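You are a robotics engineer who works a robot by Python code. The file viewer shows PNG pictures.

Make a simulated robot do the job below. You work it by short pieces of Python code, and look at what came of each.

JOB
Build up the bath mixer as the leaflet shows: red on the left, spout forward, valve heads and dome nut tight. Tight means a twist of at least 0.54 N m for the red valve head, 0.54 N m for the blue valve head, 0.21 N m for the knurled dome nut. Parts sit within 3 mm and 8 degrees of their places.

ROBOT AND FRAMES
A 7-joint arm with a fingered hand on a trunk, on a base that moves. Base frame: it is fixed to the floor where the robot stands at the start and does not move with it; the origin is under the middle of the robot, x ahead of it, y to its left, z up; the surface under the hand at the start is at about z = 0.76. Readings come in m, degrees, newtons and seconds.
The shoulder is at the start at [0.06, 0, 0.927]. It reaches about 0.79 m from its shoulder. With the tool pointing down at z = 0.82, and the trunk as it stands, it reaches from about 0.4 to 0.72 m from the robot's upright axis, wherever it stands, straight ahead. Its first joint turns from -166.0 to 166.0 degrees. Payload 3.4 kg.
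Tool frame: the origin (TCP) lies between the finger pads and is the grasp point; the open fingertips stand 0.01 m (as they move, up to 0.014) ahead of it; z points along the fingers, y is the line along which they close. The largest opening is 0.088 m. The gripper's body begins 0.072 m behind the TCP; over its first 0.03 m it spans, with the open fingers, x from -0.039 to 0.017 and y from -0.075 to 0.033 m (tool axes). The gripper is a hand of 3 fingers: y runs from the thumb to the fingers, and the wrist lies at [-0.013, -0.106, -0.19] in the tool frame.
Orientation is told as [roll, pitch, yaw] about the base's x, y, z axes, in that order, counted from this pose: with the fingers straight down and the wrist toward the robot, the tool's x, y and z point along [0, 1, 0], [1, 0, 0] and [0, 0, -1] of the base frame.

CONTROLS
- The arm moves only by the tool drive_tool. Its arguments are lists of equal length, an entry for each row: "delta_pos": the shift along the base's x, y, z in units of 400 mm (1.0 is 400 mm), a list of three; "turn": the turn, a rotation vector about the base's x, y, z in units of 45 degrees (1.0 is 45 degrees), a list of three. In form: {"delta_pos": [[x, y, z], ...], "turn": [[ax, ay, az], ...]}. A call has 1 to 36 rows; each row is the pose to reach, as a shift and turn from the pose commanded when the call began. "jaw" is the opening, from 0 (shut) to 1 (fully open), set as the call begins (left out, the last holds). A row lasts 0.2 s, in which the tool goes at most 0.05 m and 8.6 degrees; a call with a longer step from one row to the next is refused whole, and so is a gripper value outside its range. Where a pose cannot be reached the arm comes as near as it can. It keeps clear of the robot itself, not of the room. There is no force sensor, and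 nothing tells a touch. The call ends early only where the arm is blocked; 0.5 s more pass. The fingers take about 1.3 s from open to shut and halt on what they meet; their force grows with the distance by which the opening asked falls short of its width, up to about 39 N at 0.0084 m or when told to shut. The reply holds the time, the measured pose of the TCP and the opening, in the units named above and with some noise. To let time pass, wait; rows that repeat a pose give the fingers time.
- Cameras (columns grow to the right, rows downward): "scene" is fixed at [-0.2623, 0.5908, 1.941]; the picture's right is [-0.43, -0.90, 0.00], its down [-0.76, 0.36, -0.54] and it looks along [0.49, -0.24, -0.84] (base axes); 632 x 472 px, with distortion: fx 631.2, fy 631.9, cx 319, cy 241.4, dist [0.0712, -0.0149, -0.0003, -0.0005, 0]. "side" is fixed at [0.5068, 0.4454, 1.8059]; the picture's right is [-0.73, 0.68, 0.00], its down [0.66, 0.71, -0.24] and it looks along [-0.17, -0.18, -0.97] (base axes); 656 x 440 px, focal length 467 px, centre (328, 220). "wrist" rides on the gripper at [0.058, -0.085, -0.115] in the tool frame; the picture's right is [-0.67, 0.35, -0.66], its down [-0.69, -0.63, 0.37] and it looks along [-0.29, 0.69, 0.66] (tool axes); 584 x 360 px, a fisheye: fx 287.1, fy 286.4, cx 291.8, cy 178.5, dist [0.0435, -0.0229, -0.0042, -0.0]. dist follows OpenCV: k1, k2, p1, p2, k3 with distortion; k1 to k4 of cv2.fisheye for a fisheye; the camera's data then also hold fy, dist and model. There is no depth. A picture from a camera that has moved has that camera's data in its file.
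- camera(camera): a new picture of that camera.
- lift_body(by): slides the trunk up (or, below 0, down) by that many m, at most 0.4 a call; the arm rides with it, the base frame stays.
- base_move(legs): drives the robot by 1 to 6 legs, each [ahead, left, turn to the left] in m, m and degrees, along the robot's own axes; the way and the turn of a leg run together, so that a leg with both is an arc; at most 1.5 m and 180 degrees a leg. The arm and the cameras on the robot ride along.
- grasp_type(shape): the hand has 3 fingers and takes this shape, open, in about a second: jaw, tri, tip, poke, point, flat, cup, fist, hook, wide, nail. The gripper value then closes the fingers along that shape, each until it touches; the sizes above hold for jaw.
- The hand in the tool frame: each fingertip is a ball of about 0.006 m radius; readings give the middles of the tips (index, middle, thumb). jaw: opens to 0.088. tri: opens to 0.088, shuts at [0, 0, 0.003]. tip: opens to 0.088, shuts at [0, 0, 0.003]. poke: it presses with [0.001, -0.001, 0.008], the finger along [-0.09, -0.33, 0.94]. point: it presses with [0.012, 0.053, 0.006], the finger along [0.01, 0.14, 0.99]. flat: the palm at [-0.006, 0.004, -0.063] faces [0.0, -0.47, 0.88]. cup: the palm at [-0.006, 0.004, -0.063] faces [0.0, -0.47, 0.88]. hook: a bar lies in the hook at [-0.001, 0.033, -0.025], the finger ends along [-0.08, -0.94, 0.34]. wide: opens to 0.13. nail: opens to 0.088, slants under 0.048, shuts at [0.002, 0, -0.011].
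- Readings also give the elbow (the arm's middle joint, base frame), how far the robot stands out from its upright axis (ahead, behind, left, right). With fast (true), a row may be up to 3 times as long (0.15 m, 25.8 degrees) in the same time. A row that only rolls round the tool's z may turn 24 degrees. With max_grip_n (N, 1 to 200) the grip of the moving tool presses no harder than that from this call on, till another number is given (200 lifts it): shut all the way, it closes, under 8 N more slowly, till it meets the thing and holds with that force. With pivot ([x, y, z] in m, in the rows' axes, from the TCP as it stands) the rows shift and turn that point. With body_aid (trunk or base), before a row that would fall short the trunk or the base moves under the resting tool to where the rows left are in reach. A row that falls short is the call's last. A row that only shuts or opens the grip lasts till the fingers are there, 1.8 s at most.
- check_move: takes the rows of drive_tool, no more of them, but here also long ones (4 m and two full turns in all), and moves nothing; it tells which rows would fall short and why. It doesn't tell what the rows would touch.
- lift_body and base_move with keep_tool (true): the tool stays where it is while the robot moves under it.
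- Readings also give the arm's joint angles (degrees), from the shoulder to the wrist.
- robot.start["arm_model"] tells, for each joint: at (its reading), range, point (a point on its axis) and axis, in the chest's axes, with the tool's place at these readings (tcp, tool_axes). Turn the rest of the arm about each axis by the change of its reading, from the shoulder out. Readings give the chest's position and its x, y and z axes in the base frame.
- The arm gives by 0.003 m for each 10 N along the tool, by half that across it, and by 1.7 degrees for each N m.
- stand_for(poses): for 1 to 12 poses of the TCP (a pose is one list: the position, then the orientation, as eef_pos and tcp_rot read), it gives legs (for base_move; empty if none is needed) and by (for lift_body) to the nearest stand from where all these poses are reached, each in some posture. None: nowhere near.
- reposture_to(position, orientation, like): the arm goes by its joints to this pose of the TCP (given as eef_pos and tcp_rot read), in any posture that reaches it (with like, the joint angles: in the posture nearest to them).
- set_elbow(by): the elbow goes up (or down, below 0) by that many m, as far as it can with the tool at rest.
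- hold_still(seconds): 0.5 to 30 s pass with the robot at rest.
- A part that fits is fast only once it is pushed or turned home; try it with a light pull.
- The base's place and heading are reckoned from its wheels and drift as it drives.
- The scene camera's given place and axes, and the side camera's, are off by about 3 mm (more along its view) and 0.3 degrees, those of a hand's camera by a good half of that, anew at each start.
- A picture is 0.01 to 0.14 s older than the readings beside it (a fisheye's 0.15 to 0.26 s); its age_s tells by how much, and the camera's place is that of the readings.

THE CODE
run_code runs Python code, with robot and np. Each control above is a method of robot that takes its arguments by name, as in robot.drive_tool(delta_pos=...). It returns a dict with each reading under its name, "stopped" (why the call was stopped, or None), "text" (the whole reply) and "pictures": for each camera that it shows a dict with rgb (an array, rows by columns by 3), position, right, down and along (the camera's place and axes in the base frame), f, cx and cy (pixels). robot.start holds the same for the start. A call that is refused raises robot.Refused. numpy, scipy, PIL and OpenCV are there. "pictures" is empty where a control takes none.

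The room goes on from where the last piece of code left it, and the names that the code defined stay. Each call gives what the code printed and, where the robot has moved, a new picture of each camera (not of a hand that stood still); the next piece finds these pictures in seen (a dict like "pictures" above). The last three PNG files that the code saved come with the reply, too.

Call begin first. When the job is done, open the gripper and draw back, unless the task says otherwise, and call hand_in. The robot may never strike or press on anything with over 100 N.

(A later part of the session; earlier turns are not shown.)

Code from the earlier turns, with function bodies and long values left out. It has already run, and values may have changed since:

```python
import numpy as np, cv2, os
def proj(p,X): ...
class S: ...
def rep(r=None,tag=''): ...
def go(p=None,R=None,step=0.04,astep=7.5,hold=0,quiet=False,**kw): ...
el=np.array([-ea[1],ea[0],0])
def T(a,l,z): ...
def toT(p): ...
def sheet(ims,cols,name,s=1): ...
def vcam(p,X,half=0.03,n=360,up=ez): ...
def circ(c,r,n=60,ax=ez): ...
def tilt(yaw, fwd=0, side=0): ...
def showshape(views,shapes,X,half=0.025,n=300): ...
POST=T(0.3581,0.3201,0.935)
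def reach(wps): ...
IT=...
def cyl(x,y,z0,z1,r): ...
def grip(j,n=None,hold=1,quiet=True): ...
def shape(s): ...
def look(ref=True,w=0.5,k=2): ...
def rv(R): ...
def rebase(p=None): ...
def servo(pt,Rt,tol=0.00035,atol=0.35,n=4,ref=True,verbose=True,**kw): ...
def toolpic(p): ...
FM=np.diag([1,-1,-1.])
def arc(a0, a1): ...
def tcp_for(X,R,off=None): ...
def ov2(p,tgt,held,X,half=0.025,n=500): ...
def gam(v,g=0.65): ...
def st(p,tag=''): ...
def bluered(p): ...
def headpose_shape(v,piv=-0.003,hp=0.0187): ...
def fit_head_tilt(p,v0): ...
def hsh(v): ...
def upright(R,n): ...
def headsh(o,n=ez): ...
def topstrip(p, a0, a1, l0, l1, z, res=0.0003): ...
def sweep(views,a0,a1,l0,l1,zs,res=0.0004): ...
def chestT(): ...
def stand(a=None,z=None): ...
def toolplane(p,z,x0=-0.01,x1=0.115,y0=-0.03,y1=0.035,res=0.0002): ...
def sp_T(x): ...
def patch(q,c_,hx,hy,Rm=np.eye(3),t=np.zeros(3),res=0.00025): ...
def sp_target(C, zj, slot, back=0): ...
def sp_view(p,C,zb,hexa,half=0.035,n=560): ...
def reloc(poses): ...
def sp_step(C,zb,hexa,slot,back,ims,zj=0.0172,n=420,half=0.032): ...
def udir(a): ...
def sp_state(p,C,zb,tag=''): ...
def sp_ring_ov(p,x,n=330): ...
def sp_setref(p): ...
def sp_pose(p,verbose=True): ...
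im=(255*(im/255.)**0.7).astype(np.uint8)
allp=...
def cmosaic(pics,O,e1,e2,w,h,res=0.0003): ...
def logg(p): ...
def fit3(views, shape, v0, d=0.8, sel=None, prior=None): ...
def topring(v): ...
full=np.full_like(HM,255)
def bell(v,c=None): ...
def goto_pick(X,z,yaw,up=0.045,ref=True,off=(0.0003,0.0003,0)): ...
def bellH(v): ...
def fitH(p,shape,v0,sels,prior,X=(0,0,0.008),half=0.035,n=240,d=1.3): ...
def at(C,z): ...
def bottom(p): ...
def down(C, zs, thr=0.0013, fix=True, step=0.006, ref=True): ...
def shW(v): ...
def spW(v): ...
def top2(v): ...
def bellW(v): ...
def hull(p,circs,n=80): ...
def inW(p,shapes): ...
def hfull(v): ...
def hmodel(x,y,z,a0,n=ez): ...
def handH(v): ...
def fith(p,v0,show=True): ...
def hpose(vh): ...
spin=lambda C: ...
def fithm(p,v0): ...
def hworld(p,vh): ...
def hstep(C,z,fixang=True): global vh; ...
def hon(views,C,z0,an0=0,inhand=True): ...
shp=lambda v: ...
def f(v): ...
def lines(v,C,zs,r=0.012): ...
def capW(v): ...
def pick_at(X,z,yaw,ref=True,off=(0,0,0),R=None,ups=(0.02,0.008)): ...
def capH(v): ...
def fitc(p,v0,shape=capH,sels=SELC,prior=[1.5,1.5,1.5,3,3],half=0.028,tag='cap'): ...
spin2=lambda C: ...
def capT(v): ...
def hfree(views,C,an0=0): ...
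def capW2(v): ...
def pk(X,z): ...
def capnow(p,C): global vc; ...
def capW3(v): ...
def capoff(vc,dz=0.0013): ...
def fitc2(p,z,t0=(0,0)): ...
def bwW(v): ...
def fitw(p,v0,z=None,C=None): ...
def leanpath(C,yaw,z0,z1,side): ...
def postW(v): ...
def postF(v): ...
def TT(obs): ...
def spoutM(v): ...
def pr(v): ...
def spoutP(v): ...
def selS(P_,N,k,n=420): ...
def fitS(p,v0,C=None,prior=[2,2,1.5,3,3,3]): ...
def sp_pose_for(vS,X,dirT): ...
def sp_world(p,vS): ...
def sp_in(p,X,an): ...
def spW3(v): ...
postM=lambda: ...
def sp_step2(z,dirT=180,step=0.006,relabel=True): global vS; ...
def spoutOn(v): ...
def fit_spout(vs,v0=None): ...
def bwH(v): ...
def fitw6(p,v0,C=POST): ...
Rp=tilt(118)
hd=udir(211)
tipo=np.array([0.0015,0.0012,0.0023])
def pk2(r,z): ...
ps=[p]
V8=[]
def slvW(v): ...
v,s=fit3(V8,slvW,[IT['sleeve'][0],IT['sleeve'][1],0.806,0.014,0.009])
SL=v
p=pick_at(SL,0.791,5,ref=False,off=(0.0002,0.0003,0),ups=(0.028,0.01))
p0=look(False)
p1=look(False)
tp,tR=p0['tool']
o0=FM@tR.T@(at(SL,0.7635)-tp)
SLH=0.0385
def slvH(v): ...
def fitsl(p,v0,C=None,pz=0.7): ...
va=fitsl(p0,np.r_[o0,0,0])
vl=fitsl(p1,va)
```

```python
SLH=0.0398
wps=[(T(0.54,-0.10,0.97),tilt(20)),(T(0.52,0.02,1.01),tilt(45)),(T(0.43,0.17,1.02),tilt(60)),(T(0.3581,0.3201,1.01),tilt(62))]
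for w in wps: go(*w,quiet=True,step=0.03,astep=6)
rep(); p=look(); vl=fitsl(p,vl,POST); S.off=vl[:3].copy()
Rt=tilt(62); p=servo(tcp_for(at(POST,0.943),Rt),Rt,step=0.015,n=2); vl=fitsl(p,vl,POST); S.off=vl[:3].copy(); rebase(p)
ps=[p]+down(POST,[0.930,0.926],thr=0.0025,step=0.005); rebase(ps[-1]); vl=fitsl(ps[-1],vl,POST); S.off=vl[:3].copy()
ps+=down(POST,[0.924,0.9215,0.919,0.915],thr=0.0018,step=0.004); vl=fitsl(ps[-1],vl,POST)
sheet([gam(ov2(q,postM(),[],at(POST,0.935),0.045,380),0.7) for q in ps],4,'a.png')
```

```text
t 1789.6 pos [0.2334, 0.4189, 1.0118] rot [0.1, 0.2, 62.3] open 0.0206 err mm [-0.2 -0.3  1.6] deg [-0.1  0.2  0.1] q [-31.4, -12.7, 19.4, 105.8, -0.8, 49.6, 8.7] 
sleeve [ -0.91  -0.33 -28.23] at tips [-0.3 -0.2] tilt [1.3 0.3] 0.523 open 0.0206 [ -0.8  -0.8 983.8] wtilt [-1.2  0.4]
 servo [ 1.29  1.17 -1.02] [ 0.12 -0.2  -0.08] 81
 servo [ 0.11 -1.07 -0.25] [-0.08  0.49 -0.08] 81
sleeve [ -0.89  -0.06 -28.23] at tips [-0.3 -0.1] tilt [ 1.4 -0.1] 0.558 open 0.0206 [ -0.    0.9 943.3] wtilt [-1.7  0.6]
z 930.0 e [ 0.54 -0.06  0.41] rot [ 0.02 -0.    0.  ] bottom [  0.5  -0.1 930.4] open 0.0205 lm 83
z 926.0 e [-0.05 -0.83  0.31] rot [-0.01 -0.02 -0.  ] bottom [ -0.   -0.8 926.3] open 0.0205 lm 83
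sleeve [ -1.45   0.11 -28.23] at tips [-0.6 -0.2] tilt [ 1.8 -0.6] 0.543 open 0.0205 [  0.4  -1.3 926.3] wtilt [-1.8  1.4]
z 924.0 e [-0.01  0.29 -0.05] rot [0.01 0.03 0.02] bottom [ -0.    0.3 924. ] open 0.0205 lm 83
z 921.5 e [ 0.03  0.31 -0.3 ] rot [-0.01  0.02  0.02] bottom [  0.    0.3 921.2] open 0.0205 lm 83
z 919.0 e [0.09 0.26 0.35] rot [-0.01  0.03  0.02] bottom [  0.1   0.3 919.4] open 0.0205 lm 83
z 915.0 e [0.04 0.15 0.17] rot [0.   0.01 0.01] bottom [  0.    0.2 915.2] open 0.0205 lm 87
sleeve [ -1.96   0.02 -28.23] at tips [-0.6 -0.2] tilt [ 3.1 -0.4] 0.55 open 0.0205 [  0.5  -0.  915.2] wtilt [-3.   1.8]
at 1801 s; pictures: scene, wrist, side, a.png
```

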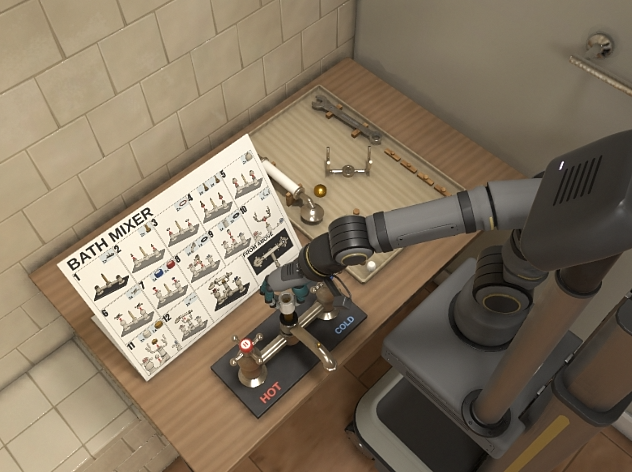

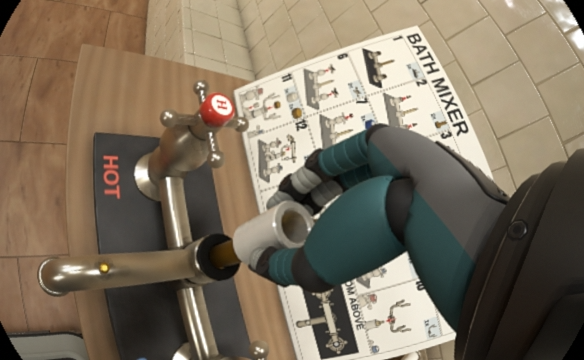

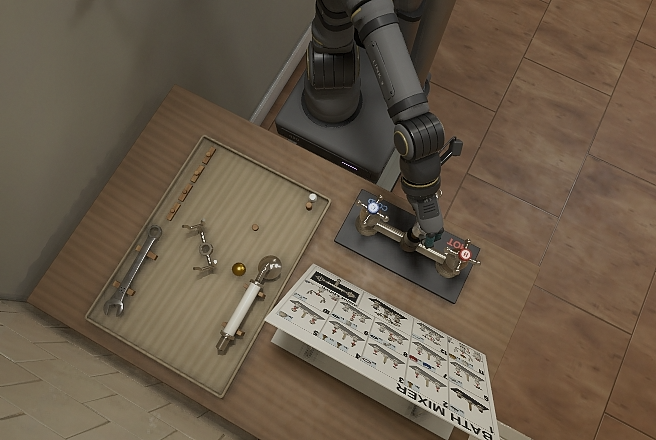

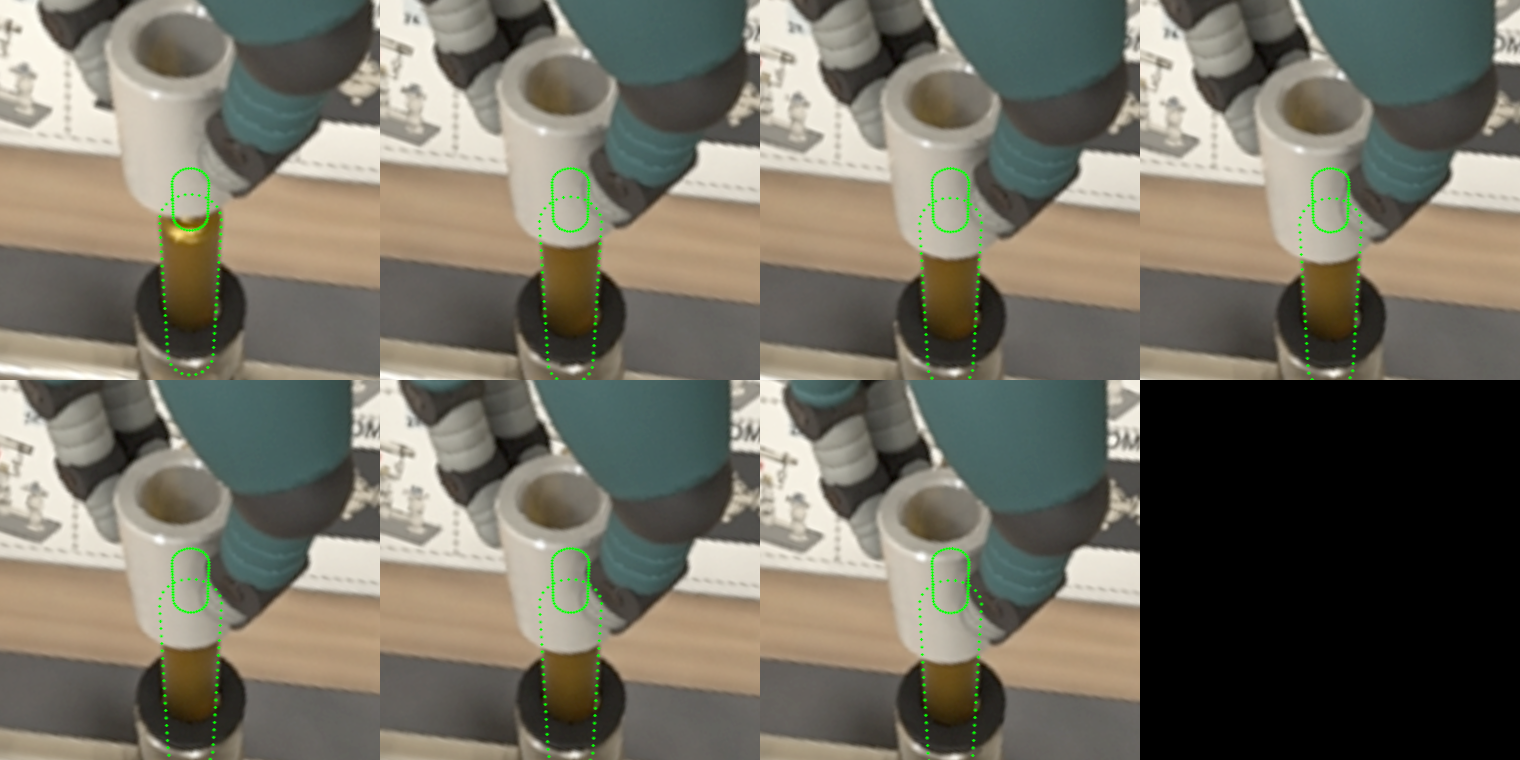

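```python
S.off=np.array([-0.0007,-0.0002,-0.0282])
ps=down(POST,[0.905,0.895,0.885,0.879,0.876,0.873,0.871],thr=0.0022,step=0.005); vl=fitsl(ps[-1],vl,POST)
sheet([gam(ov2(q,postM(),[],at(POST,0.90),0.055,380),0.7) for q in ps],4,'a.png')
```

```text
z 905.0 e [-0.52  0.51  0.91] rot [ 0.   -0.01  0.01] bottom [ -0.5   0.5 905.9] open 0.0205 lm 89
z 895.0 e [-0.43  0.4   0.07] rot [ 0.03  0.03 -0.05] bottom [ -0.4   0.4 895.1] open 0.0205 lm 89
z 885.0 e [0.03 0.62 0.17] rot [ 0.02 -0.01  0.  ] bottom [  0.    0.6 885.2] open 0.0205 lm 92
z 879.0 e [-0.55  0.17 -0.  ] rot [0.04 0.04 0.03] bottom [ -0.6   0.2 879. ] open 0.0205 lm 90
z 876.0 e [ 0.33 -0.09 -0.1 ] rot [ 0.02 -0.    0.01] bottom [  0.3  -0.1 875.9] open 0.0205 lm 92
z 873.0 e [-0.04  0.25  1.63] rot [ 0.19 -0.05  0.01] bottom [ -0.    0.3 874.6] open 0.0206 lm 90
z 871.0 e [-0.06  0.32  3.15] rot [ 0.25 -0.08  0.01] bottom [ -0.    0.4 874.1] open 0.0211 lm 91
contact
sleeve [ -1.93  -0.32 -28.23] at tips [-0.8 -0.7] tilt [ 2.6 -0.7] 0.542 open 0.0211 [  1.1  -0.  874.1] wtilt [-2.5  1.5]
at 1809 s; pictures: scene, wrist, side, a.png
```

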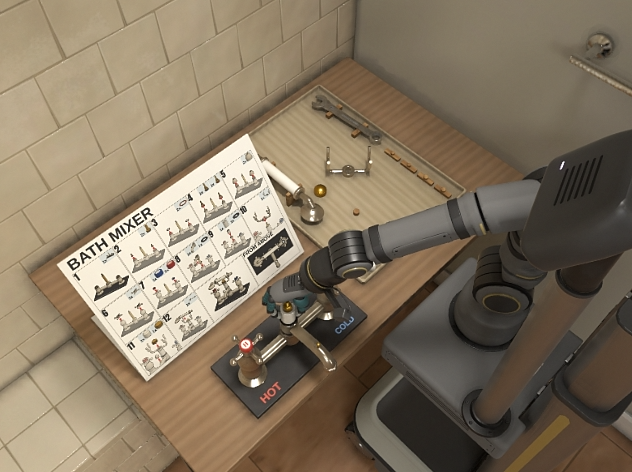

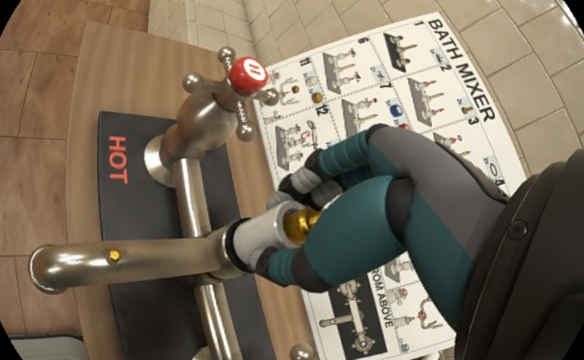

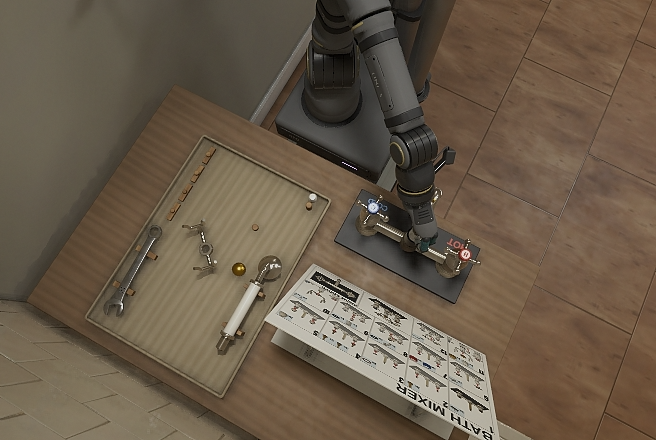

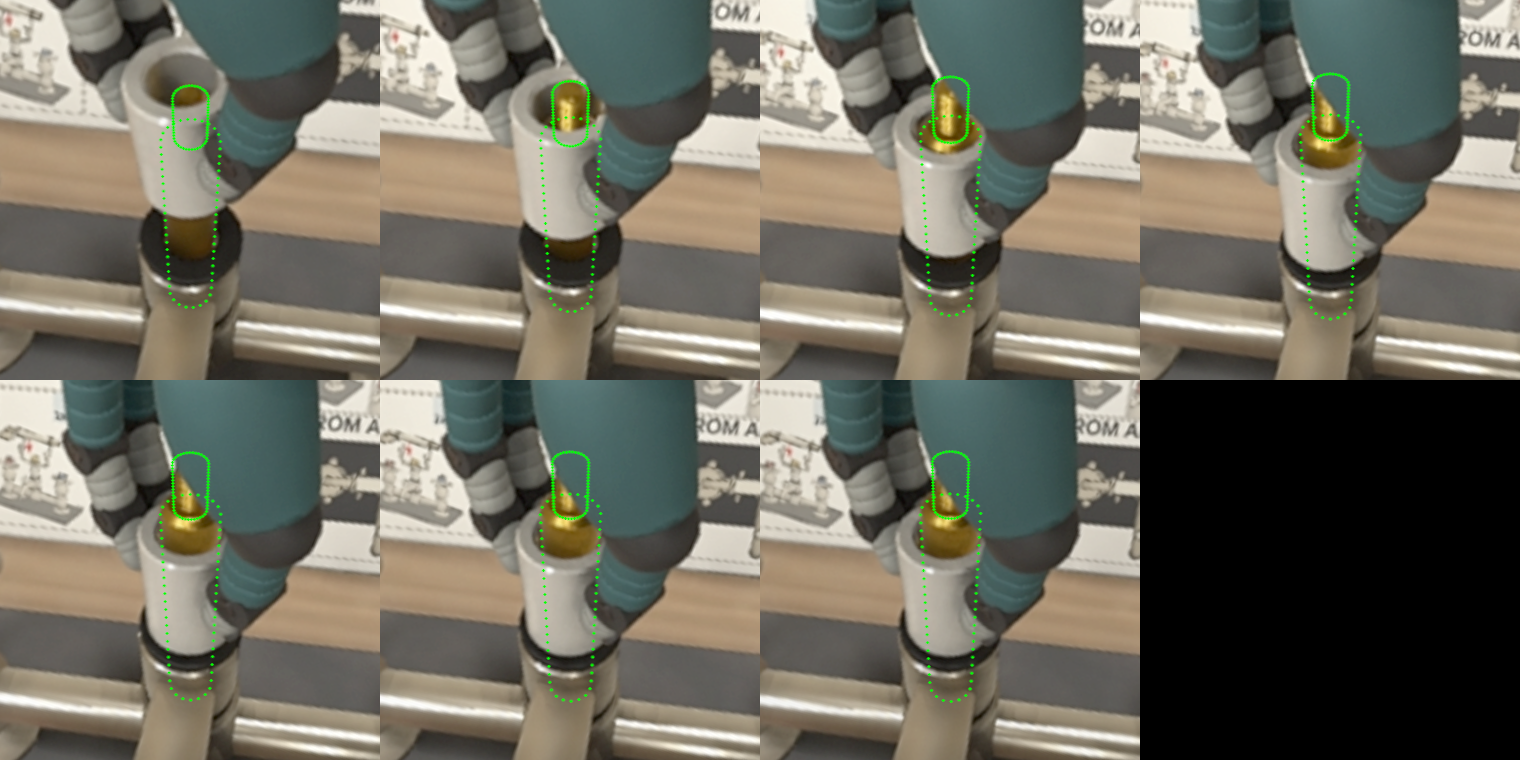

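```python
import inspect
print(S.p,S.R,toT(S.p))
```

```text
[0.2356 0.4181 0.8992] [[-0.8836  0.4682  0.0088]
 [ 0.4682  0.8836  0.0012]
 [-0.0072  0.0052 -1.    ]] [0.3572 0.3205 0.8992]
at 1809 s; pictures: none, as the robot has not moved
```

```python
go(S.p+np.array([0,0,0.003]),S.R)
grip(0.42,hold=2)
p=look(); st(p,'opened')
go(S.p+np.array([0,0,0.03]),S.R,step=0.015)
go(S.p+np.array([0,0,0.045]),S.R)
p=look()
sheet([gam(vcam(p,at(POST,0.90),0.05,600))],1,'a.png')
```

```text
t 1810.0 pos [0.2339, 0.4197, 0.9038] rot [-0.4, -0.4, 62.4] open 0.0208 err mm [1.2 0.4 1.4] deg [ 0.1 -0.   0.1] q [-30.0, -9.1, 22.9, 122.9, -6.3, 28.8, 14.8] 
opened yaw 62.1 e [0.06 0.68 0.23] rot [0.03 0.01 0.01] bottom z 874.2 open 0.037 lm 91
 t 1812.7 pos [0.2331, 0.419, 0.9337] rot [-0.4, -0.3, 62.2] open 0.037 err mm [ 0.4 -0.3  1.3] deg [ 0.   0.  -0.1] q [-30.6, -11.1, 21.8, 119.1, -3.9, 34.5, 12.3] 
 t 1813.6 pos [0.2333, 0.4195, 0.9785] rot [-0.4, -0.3, 62.2] open 0.037 err mm [0.6 0.2 1.1] deg [ 0.   0.  -0.1] q [-30.9, -12.6, 20.8, 112.2, -2.1, 42.7, 10.2]
at 1814 s; pictures: scene, wrist, side, a.png
```

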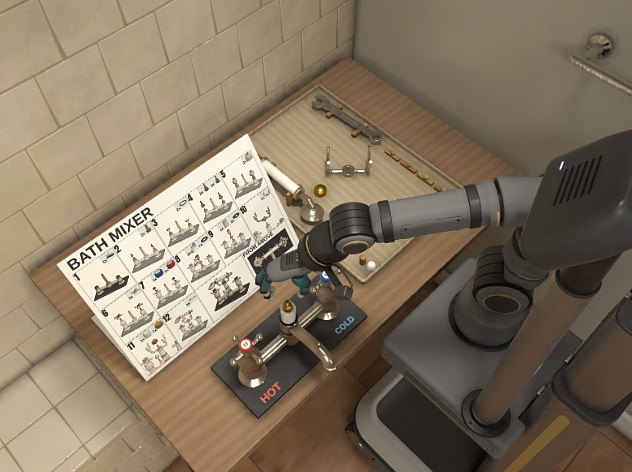

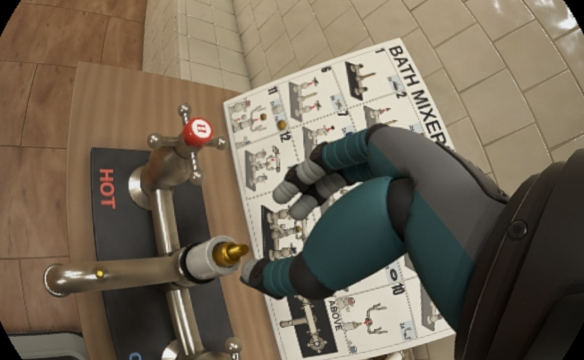

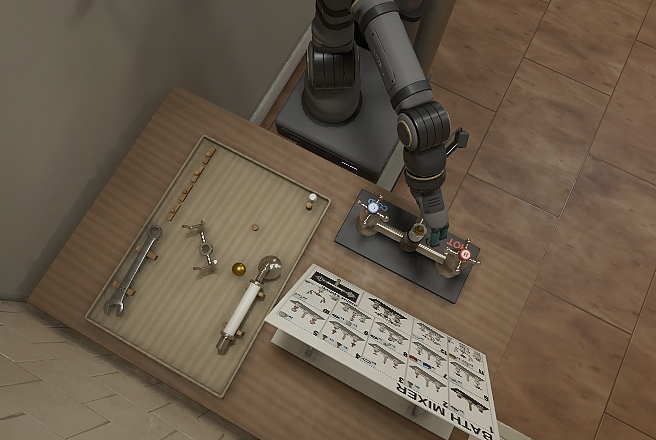

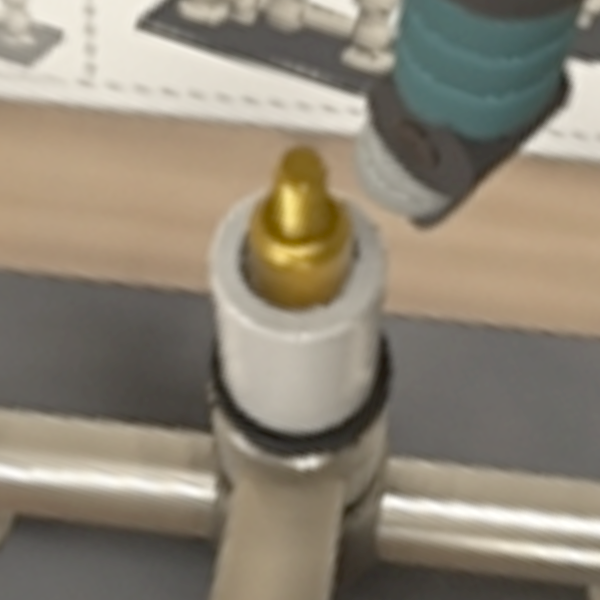

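```python
import os
from PIL import Image
Image.fromarray(im.astype(np.uint8)).save('a.png')
O=T(0.647,0.574,1.02); e1=-el; e2=T(0.497,0.574,0.76)-O; H=np.linalg.norm(e2); e2/=H
try:
    m=cmosaic([p],O,e1,e2,0.43,H,0.0003)
    Image.fromarray(np.clip(m,0,255).astype(np.uint8)).save('b.png')
except Exception as e: print(e)
```

```text
at 1814 s; pictures: a.png, b.png
```

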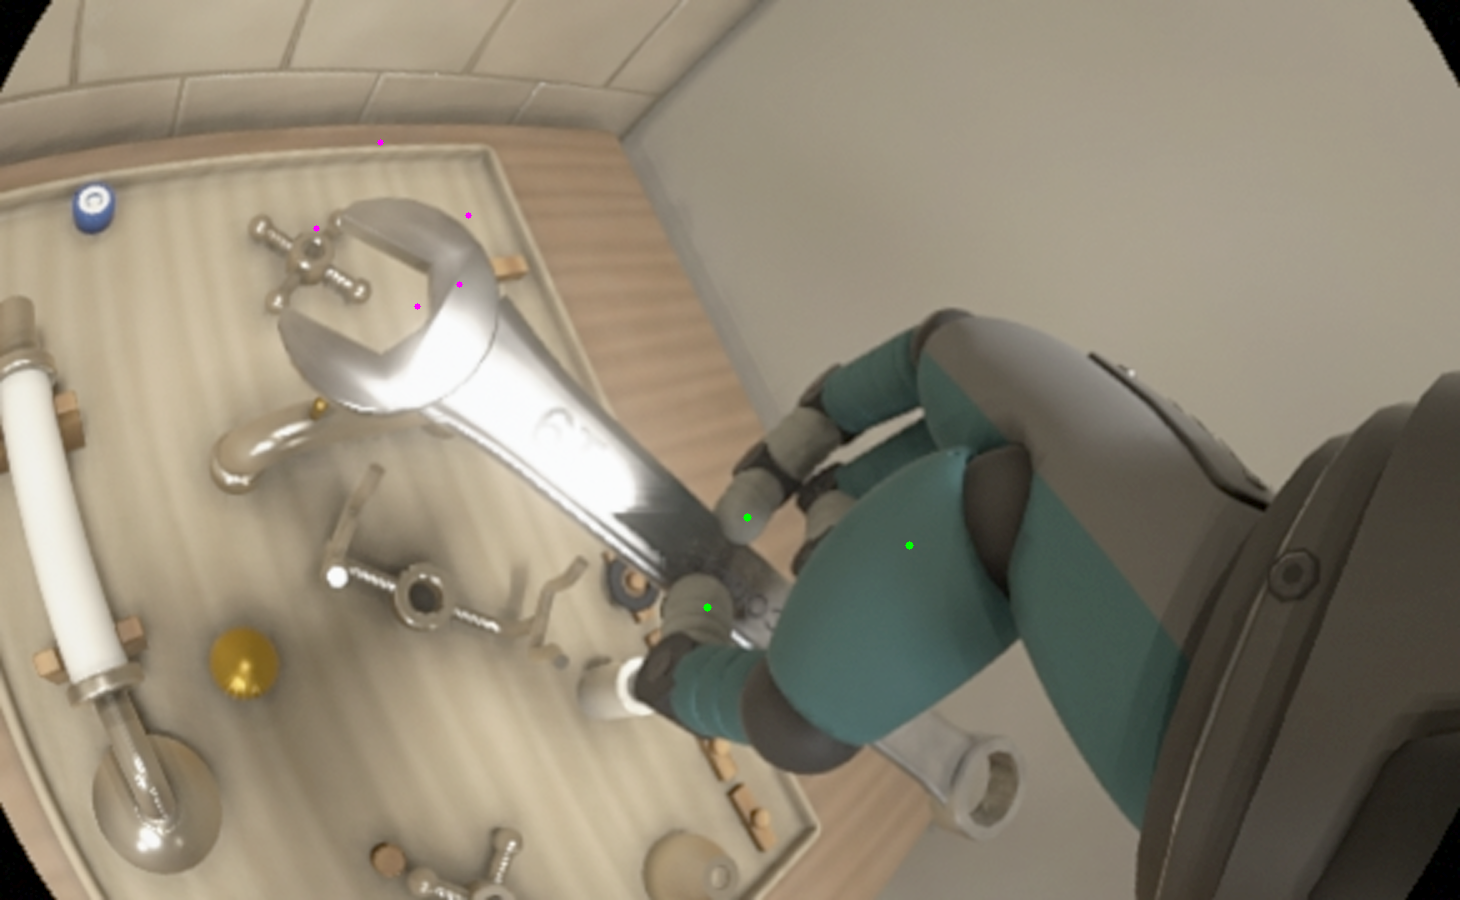

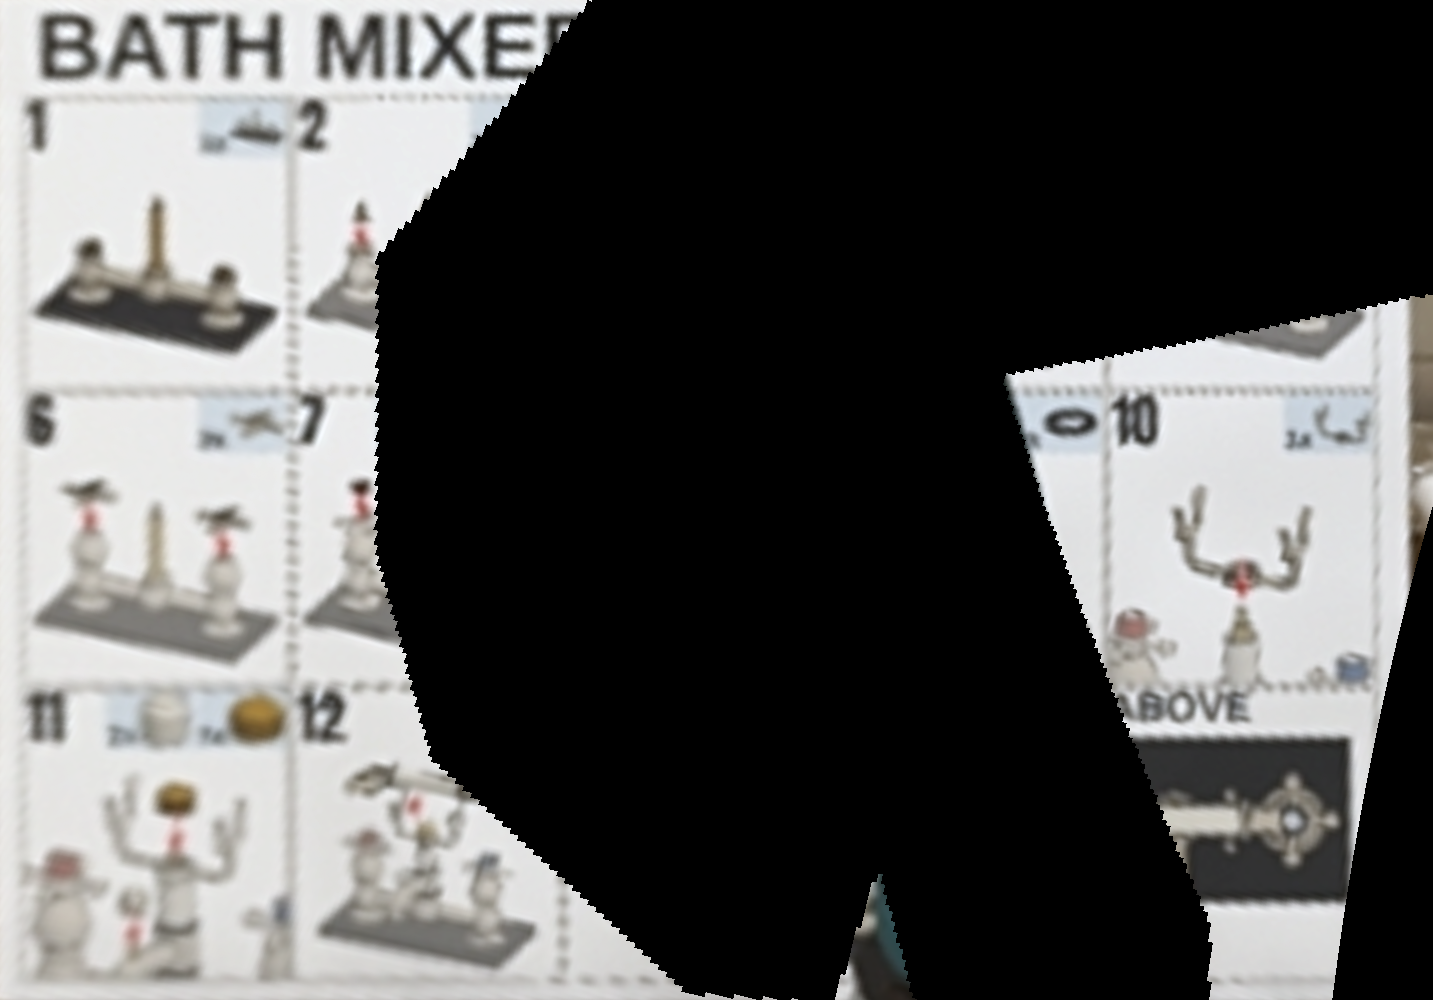

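```python
def best_leaf(u,v,pics,n=3):
    X=O+e1*u+e2*v
    out=[]
    for i,q in enumerate(pics):
        try:
            uv=np.array(proj(q,X)).ravel()
        except Exception: continue
        d=X-q['position']; dist=np.linalg.norm(d)
        if d@q['along']/dist<0.5: continue
        if 20<uv[0]<564 and 20<uv[1]<340:
            ok = q['mask'][int(uv[1]),int(uv[0])] if 'mask' in q else True
            nrm=np.cross(e1,e2); c=abs(d@nrm)/dist
            out.append((dist/np.sqrt(c),i,round(dist,3),round(c,2),uv.round()))
    return sorted(out,key=lambda t:t[0])[:n]
print(allp[0].keys())
for u,v in [(0.125,0.25),(0.21,0.25),(0.34,0.25)]:
    print(best_leaf(u,v,allp,6))
print(len(os.listdir('pics')), sorted(os.listdir('pics'))[-10:])
```

```text
dict_keys(['position', 'right', 'down', 'along', 'f', 'cx', 'cy', 'fy', 'dist', 'model', 'age_s', 'rgb', 'tcp'])
[(np.float64(0.30608182295328445), 118, np.float64(0.3), np.float64(0.96), array([215.,  90.])), (np.float64(0.33258401655947767), 99, np.float64(0.329), np.float64(0.98), array([265., 129.])), (np.float64(0.3326615282790335), 26, np.float64(0.329), np.float64(0.98), array([265., 129.])), (np.float64(0.33268921076086966), 80, np.float64(0.329), np.float64(0.98), array([265., 129.])), (np.float64(0.3343420398042271), 119, np.float64(0.332), np.float64(0.99), array([324., 192.])), (np.float64(0.33519459661941653), 4, np.float64(0.332), np.float64(0.98), array([266., 129.]))]
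[(np.float64(0.3114217871582202), 105, np.float64(0.303), np.float64(0.95), array([94., 46.])), (np.float64(0.3116296560675839), 32, np.float64(0.304), np.float64(0.95), array([95., 45.])), (np.float64(0.31163689439141967), 86, np.float64(0.304), np.float64(0.95), array([95., 45.])), (np.float64(0.31323088180578834), 10, np.float64(0.305), np.float64(0.95), array([96., 47.])), (np.float64(0.332820533483903), 116, np.float64(0.279), np.float64(0.7), array([153., 285.])), (np.float64(0.3334864114447145), 37, np.float64(0.279), np.float64(0.7), array([152., 284.]))]
[(np.float64(0.30250736675355855), 16, np.float64(0.294), np.float64(0.94), array([374., 328.])), (np.float64(0.3086723378776559), 17, np.float64(0.304), np.float64(0.97), array([376., 287.])), (np.float64(0.31168482381214746), 18, np.float64(0.309), np.float64(0.99), array([371., 246.])), (np.float64(0.3125740114808583), 19, np.float64(0.312), np.float64(1.0), array([361., 208.])), (np.float64(0.31405404968414274), 54, np.float64(0.254), np.float64(0.66), array([27., 64.])), (np.float64(0.31802933123315386), 53, np.float64(0.285), np.float64(0.8), array([94., 30.]))]
4416 ['992_side.json', '992_side.png', '992_wrist.json', '992_wrist.png', '995_wrist.json', '995_wrist.png', '996_wrist.json', '996_wrist.png', '999_wrist.json', '999_wrist.png']
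at 1814 s; pictures: none, as the robot has not moved
```

```python
import cv2
def rect(q,u0,u1,v0,v1,res=0.00025):
    uu,vv=np.meshgrid(np.arange(u0,u1,res),np.arange(v0,v1,res))
    X=O+uu[...,None]*e1+vv[...,None]*e2
    uv=np.array(proj(q,X.reshape(-1,3)))
    if uv.shape[0]==2: uv=uv.T
    uv=uv.reshape(uu.shape+(2,)).astype(np.float32)
    return cv2.remap(q['rgb'],uv[...,0],uv[...,1],cv2.INTER_CUBIC)
ims=[rect(allp[i],0.0,0.42,0.195,0.30,0.0003) for i in (118,99,105,17,19)]
Image.fromarray(np.vstack(ims[:3])).save('a.png')
Image.fromarray(np.vstack(ims[3:]+[rect(p,0.0,0.42,0.195,0.30,0.0003)])).save('b.png')
```

```text
at 1814 s; pictures: a.png, b.png
```

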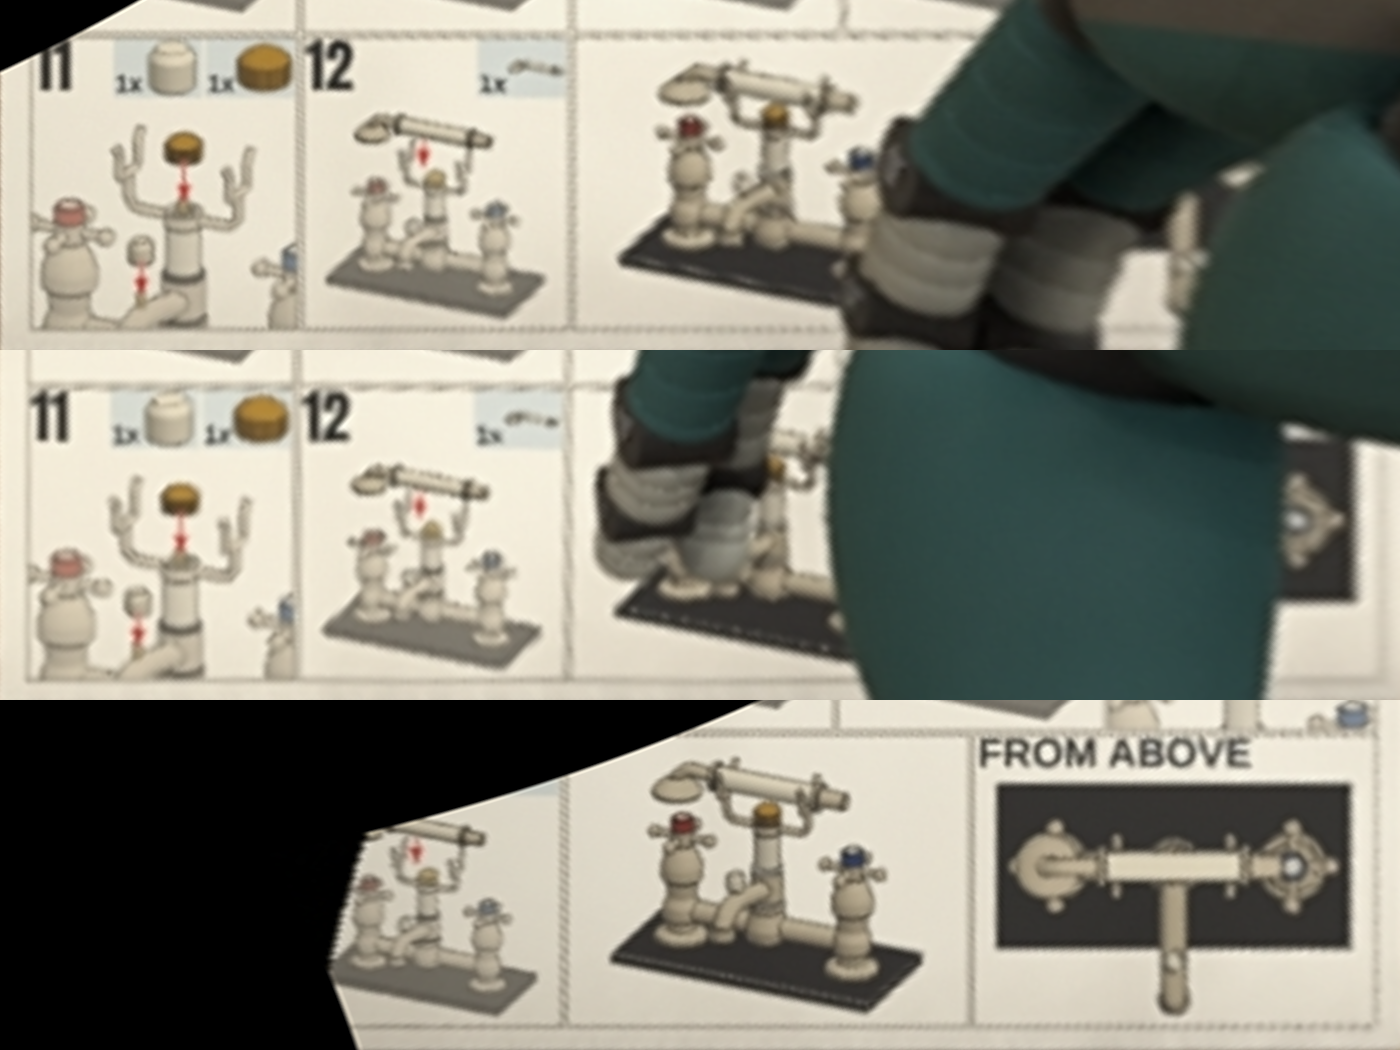

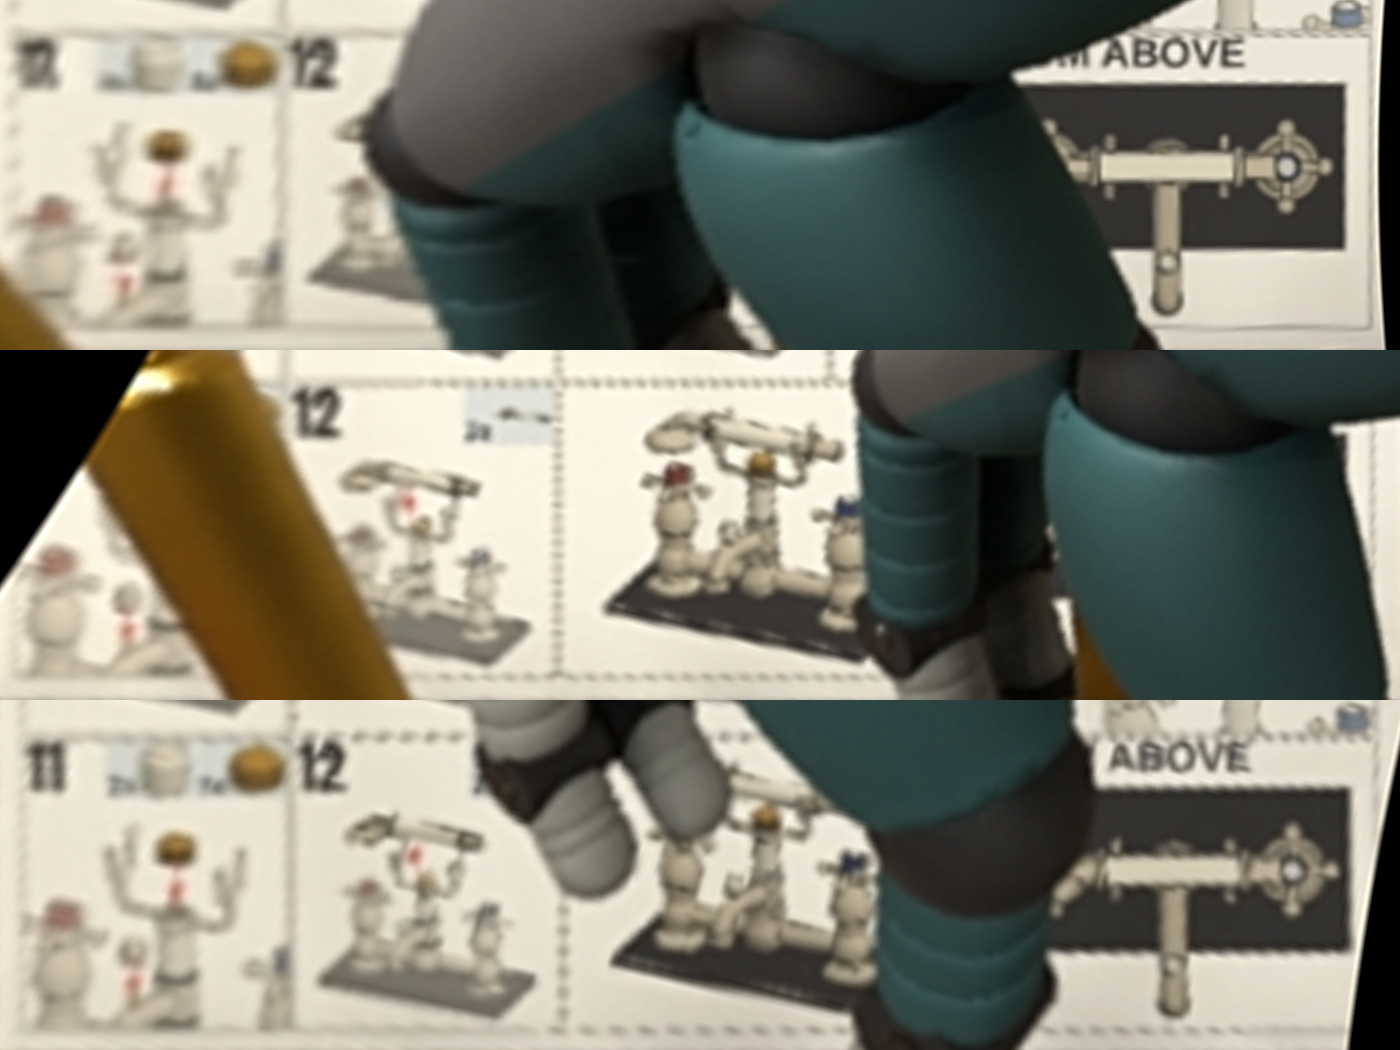

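```python
go(T(0.37,0.30,1.02),tilt(62),quiet=True)
go(T(0.43,0.17,1.02),tilt(60),quiet=True)
go(T(0.52,0.02,1.0),tilt(45),quiet=True)
grip(0.6)
CR=T(0.580,-0.075,0.77)
print(reach([(T(0.58,-0.075,0.90),tilt(45)),(T(0.58,-0.075,0.88),tilt(10)),(T(0.58,-0.075,0.88),tilt(-24)),(T(0.58,-0.075,0.775),tilt(-24))]))
VC=[]
for pos,yw in [(T(0.60,-0.075,0.88),65),(T(0.58,-0.075,0.88),20),(T(0.58,-0.075,0.88),-24)]:
    go(pos,tilt(yw)); VC.append(look(False))
sheet([gam(vcam(q,at(CR,0.79),0.075,500)) for q in VC],3,'a.png')
```

```text
(True, 'every row is in reach\nfingertips at the last pose, as now bent (base frame): [[0.605, 0.111, 0.772], [0.599, 0.097, 0.772], [0.543, 0.13, 0.773]]')
 t 1820.3 pos [0.5938, 0.1207, 0.8796] rot [0.5, 0.0, 65.0] open 0.0513 err mm [ 3.2 -3.2 -0.6] deg [ 0.2  0.5 -0.2] q [-1.5, 29.6, -30.9, 83.9, 55.2, 67.7, -91.8] 
 t 1822.4 pos [0.5745, 0.1155, 0.8789] rot [0.4, 0.0, 20.3] open 0.0513 err mm [ 2.8 -1.9 -1.3] deg [0.4 0.1 0.1] q [-23.6, 12.5, -42.0, 107.4, 36.8, 32.1, -42.6] 
 t 1825.2 pos [0.5726, 0.1163, 0.8793] rot [0.4, 0.0, -23.9] open 0.0513 err mm [ 0.9 -1.1 -0.9] deg [ 0.4 -0.2 -0.1] q [-59.6, 28.4, -75.0, 105.8, 11.1, 34.8, 29.8]
at 1826 s; pictures: scene, wrist, side, a.png
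```

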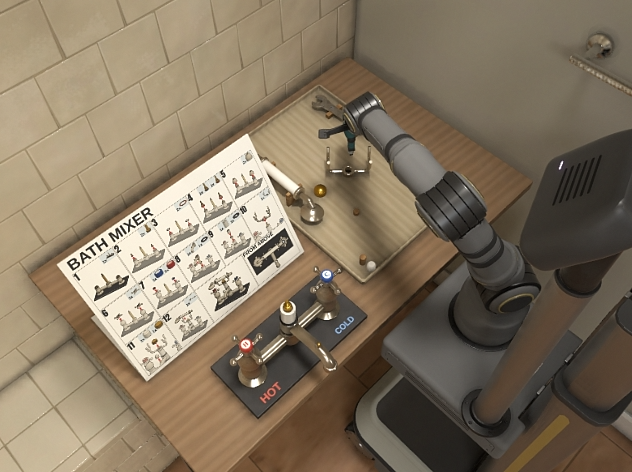

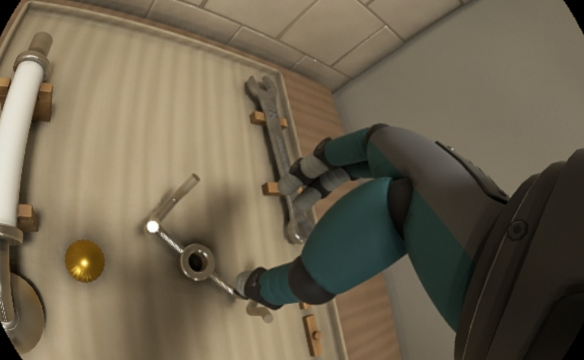

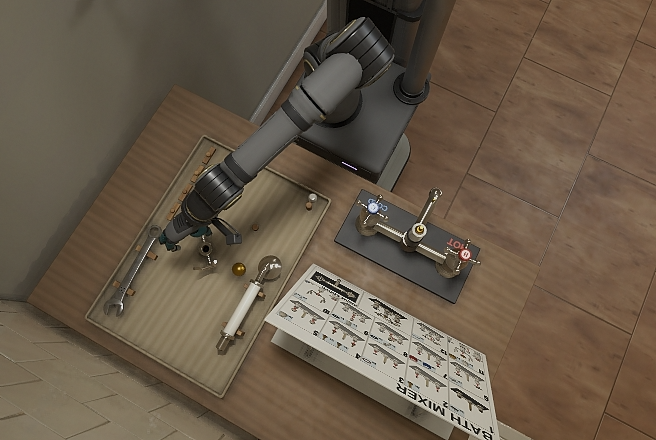

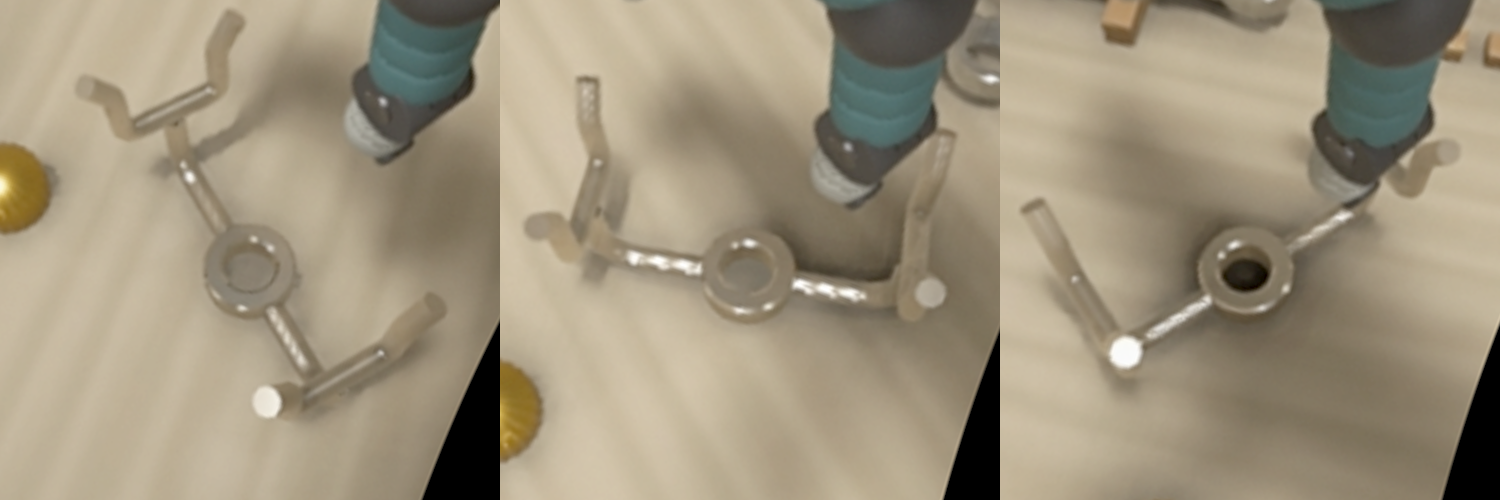

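```python
def vray(q,X,half,n,u,v,up=np.array([0,0,1.])):
    C=np.array(q['position']); f=X-C; f/=np.linalg.norm(f); r=np.cross(f,up); r/=np.linalg.norm(r); d=np.cross(f,r)
    P=X+r*(u-n/2)*2*half/n+d*(v-n/2)*2*half/n
    w=P-C; return C,w/np.linalg.norm(w)
def vtri(rays):
    A=np.zeros((3,3)); b=np.zeros(3)
    for C,w in rays:
        M=np.eye(3)-np.outer(w,w); A+=M; b+=M@C
    X=np.linalg.solve(A,b)
    return X,[round(1000*np.linalg.norm(np.cross(X-C,w)),2) for C,w in rays]
Xc=at(CR,0.79)
pts={'hub':[(251,263),(248,268),(246,264)],
     'farL(in)':[(86,86),(38,226),(125,353)],
     'farR':[(236,16),(87,79),(33,205)],
     'nearL':[(266,402),(430,292),(448,151)],
     'nearR':[(436,301),(446,132),None]}
PT={}
for k,l in pts.items():
    rays=[vray(q,Xc,0.075,500,*uv) for q,uv in zip(VC,l) if uv]
    X,r=vtri(rays); PT[k]=X; print(k,toT(X),r)
for k,l in {'xbarFarL':[(133,131),(83,245),None],'xbarFarR':[(214,92),(98,160),(74,278)],'xbarNearR':[(381,353),(420,213),None]}.items():
    rays=[vray(q,Xc,0.075,500,*uv) for q,uv in zip(VC,l) if uv]
    X,r=vtri(rays); PT[k]=X; print(k,toT(X),r)
sheet([gam(vcam(q,at(CR,0.77),0.025,500)) for q in VC],3,'a.png')
```

```text
hub [ 0.5809 -0.0752  0.7772] [np.float64(0.15), np.float64(0.87), np.float64(1.0)]
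farL(in) [ 0.5976 -0.0246  0.8297] [np.float64(0.34), np.float64(0.06), np.float64(0.32)]
farR [ 0.6306 -0.0559  0.8303] [np.float64(0.43), np.float64(0.46), np.float64(0.51)]
nearL [ 0.5315 -0.0937  0.8305] [np.float64(0.69), np.float64(0.14), np.float64(0.82)]
nearR [ 0.5639 -0.1246  0.832 ] [np.float64(0.22), np.float64(0.22)]
xbarFarL [ 0.6003 -0.0328  0.8058] [np.float64(0.1), np.float64(0.1)]
xbarFarR [ 0.6244 -0.0503  0.8014] [np.float64(1.23), np.float64(0.95), np.float64(0.41)]
xbarNearR [ 0.5568 -0.118   0.8048] [np.float64(0.52), np.float64(0.52)]
at 1826 s; pictures: a.png
```

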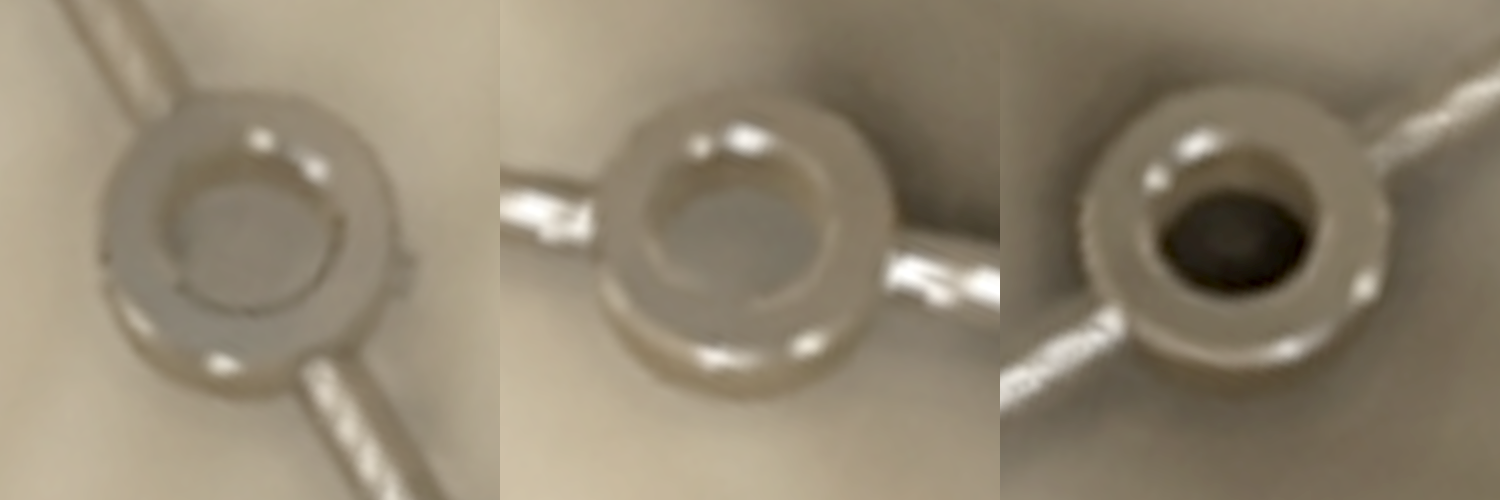

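```python
def cradleM(c,ang,n=np.array([0,0,1.]),H=0.011):
    # c: bottom centre, ang: world direction of arms (deg)
    n=n/np.linalg.norm(n)
    u=np.array([np.cos(np.radians(ang)),np.sin(np.radians(ang)),0]); u=u-n*(u@n); u/=np.linalg.norm(u); w=np.cross(n,u)
    L=[circ(c+n*H,0.015,ax=n),circ(c+n*H,0.0086,ax=n),circ(c,0.015,ax=n),circ(c,0.0086,ax=n)]
    for s in (1,-1):
        L.append(np.linspace(c+n*H/2+u*s*0.015,c+n*0.008+u*s*0.04,10))
        for t in (1,-1):
            L.append(circ(c+n*0.067+u*s*0.0478+w*t*0.0227,0.003,ax=n))
        L.append(np.linspace(c+n*0.040+u*s*0.0478+w*0.017,c+n*0.040+u*s*0.0478-w*0.017,12))
    return L
def draw(q,L,X,half,n=500,col=(255,0,255),g=0.65,img=None):
    im_=np.ascontiguousarray(gam(vcam(q,X,half,n),g)).astype(np.uint8) if img is None else img
    C=np.array(q['position']); f=X-C; D=np.linalg.norm(f); f/=D; r=np.cross(f,[0,0,1.]); r/=np.linalg.norm(r); d=np.cross(f,r)
    for P in L:
        V=np.atleast_2d(P)-C; z=V@f
        uu=(V@r)/z*D/(2*half)*n+n/2; vv=(V@d)/z*D/(2*half)*n+n/2
        for a_,b_ in zip(uu,vv):
            cv2.circle(im_,(int(round(a_)),int(round(b_))),1,col,-1)
    return im_
CR=T(0.5809,-0.0748,0.7635)
L=cradleM(CR,46.06+18.7)
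sheet([draw(q,L,at(CR,0.77),0.025) for q in VC]+[draw(q,L,at(CR,0.79),0.075) for q in VC],3,'a.png')
```

```text
Traceback (most recent call last):
  File "code227", line 23, in <module>
    sheet([draw(q,L,at(CR,0.77),0.025) for q in VC]+[draw(q,L,at(CR,0.79),0.075) for q in VC],3,'a.png')
           ~~~~^^^^^^^^^^^^^^^^^^^^^^^
  File "code227", line 13, in draw
    im_=np.ascontiguousarray(gam(vcam(q,X,half,n),g)).astype(np.uint8) if img is None else img
        ~~~~~~~~~~~~~~~~~~~~~~~~~~~~~~~~~~~~~~~~~~~~~~~~~~~~^^^^^^^^^^
TypeError: int() argument must be a string, a bytes-like object or a real number, not 'dict'
at 1826 s; pictures: none, as the robot has not moved
```

```python
v=vcam(VC[0],Xc,0.05,100); print(type(v), list(v.keys()) if isinstance(v,dict) else len(v)); g_=gam(v); print(type(g_))
def draw(q,L,X,half,n=500,col=(255,0,255),g=0.65,v=None):
    if v is None:
        v=gam(vcam(q,X,half,n),g); v=dict(v); v['rgb']=np.ascontiguousarray(v['rgb']).astype(np.uint8).copy()
    im_=v['rgb']
    C=np.array(q['position']); f=X-C; D=np.linalg.norm(f); f/=D; r=np.cross(f,[0,0,1.]); r/=np.linalg.norm(r); d=np.cross(f,r)
    for P in L:
        V=np.atleast_2d(P)-C; z=V@f
        uu=(V@r)/z*D/(2*half)*n+n/2; vv=(V@d)/z*D/(2*half)*n+n/2
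        for a_,b_ in zip(uu,vv):
            cv2.circle(im_,(int(round(a_)),int(round(b_))),1,col,-1)
    return v
sheet([draw(q,L,at(CR,0.77),0.025) for q in VC]+[draw(q,L,at(CR,0.79),0.075) for q in VC],3,'a.png')
```

```text
<class 'dict'> ['rgb', 'position', 'right', 'down', 'along', 'f', 'cx', 'cy']
<class 'dict'>
at 1826 s; pictures: a.png
```

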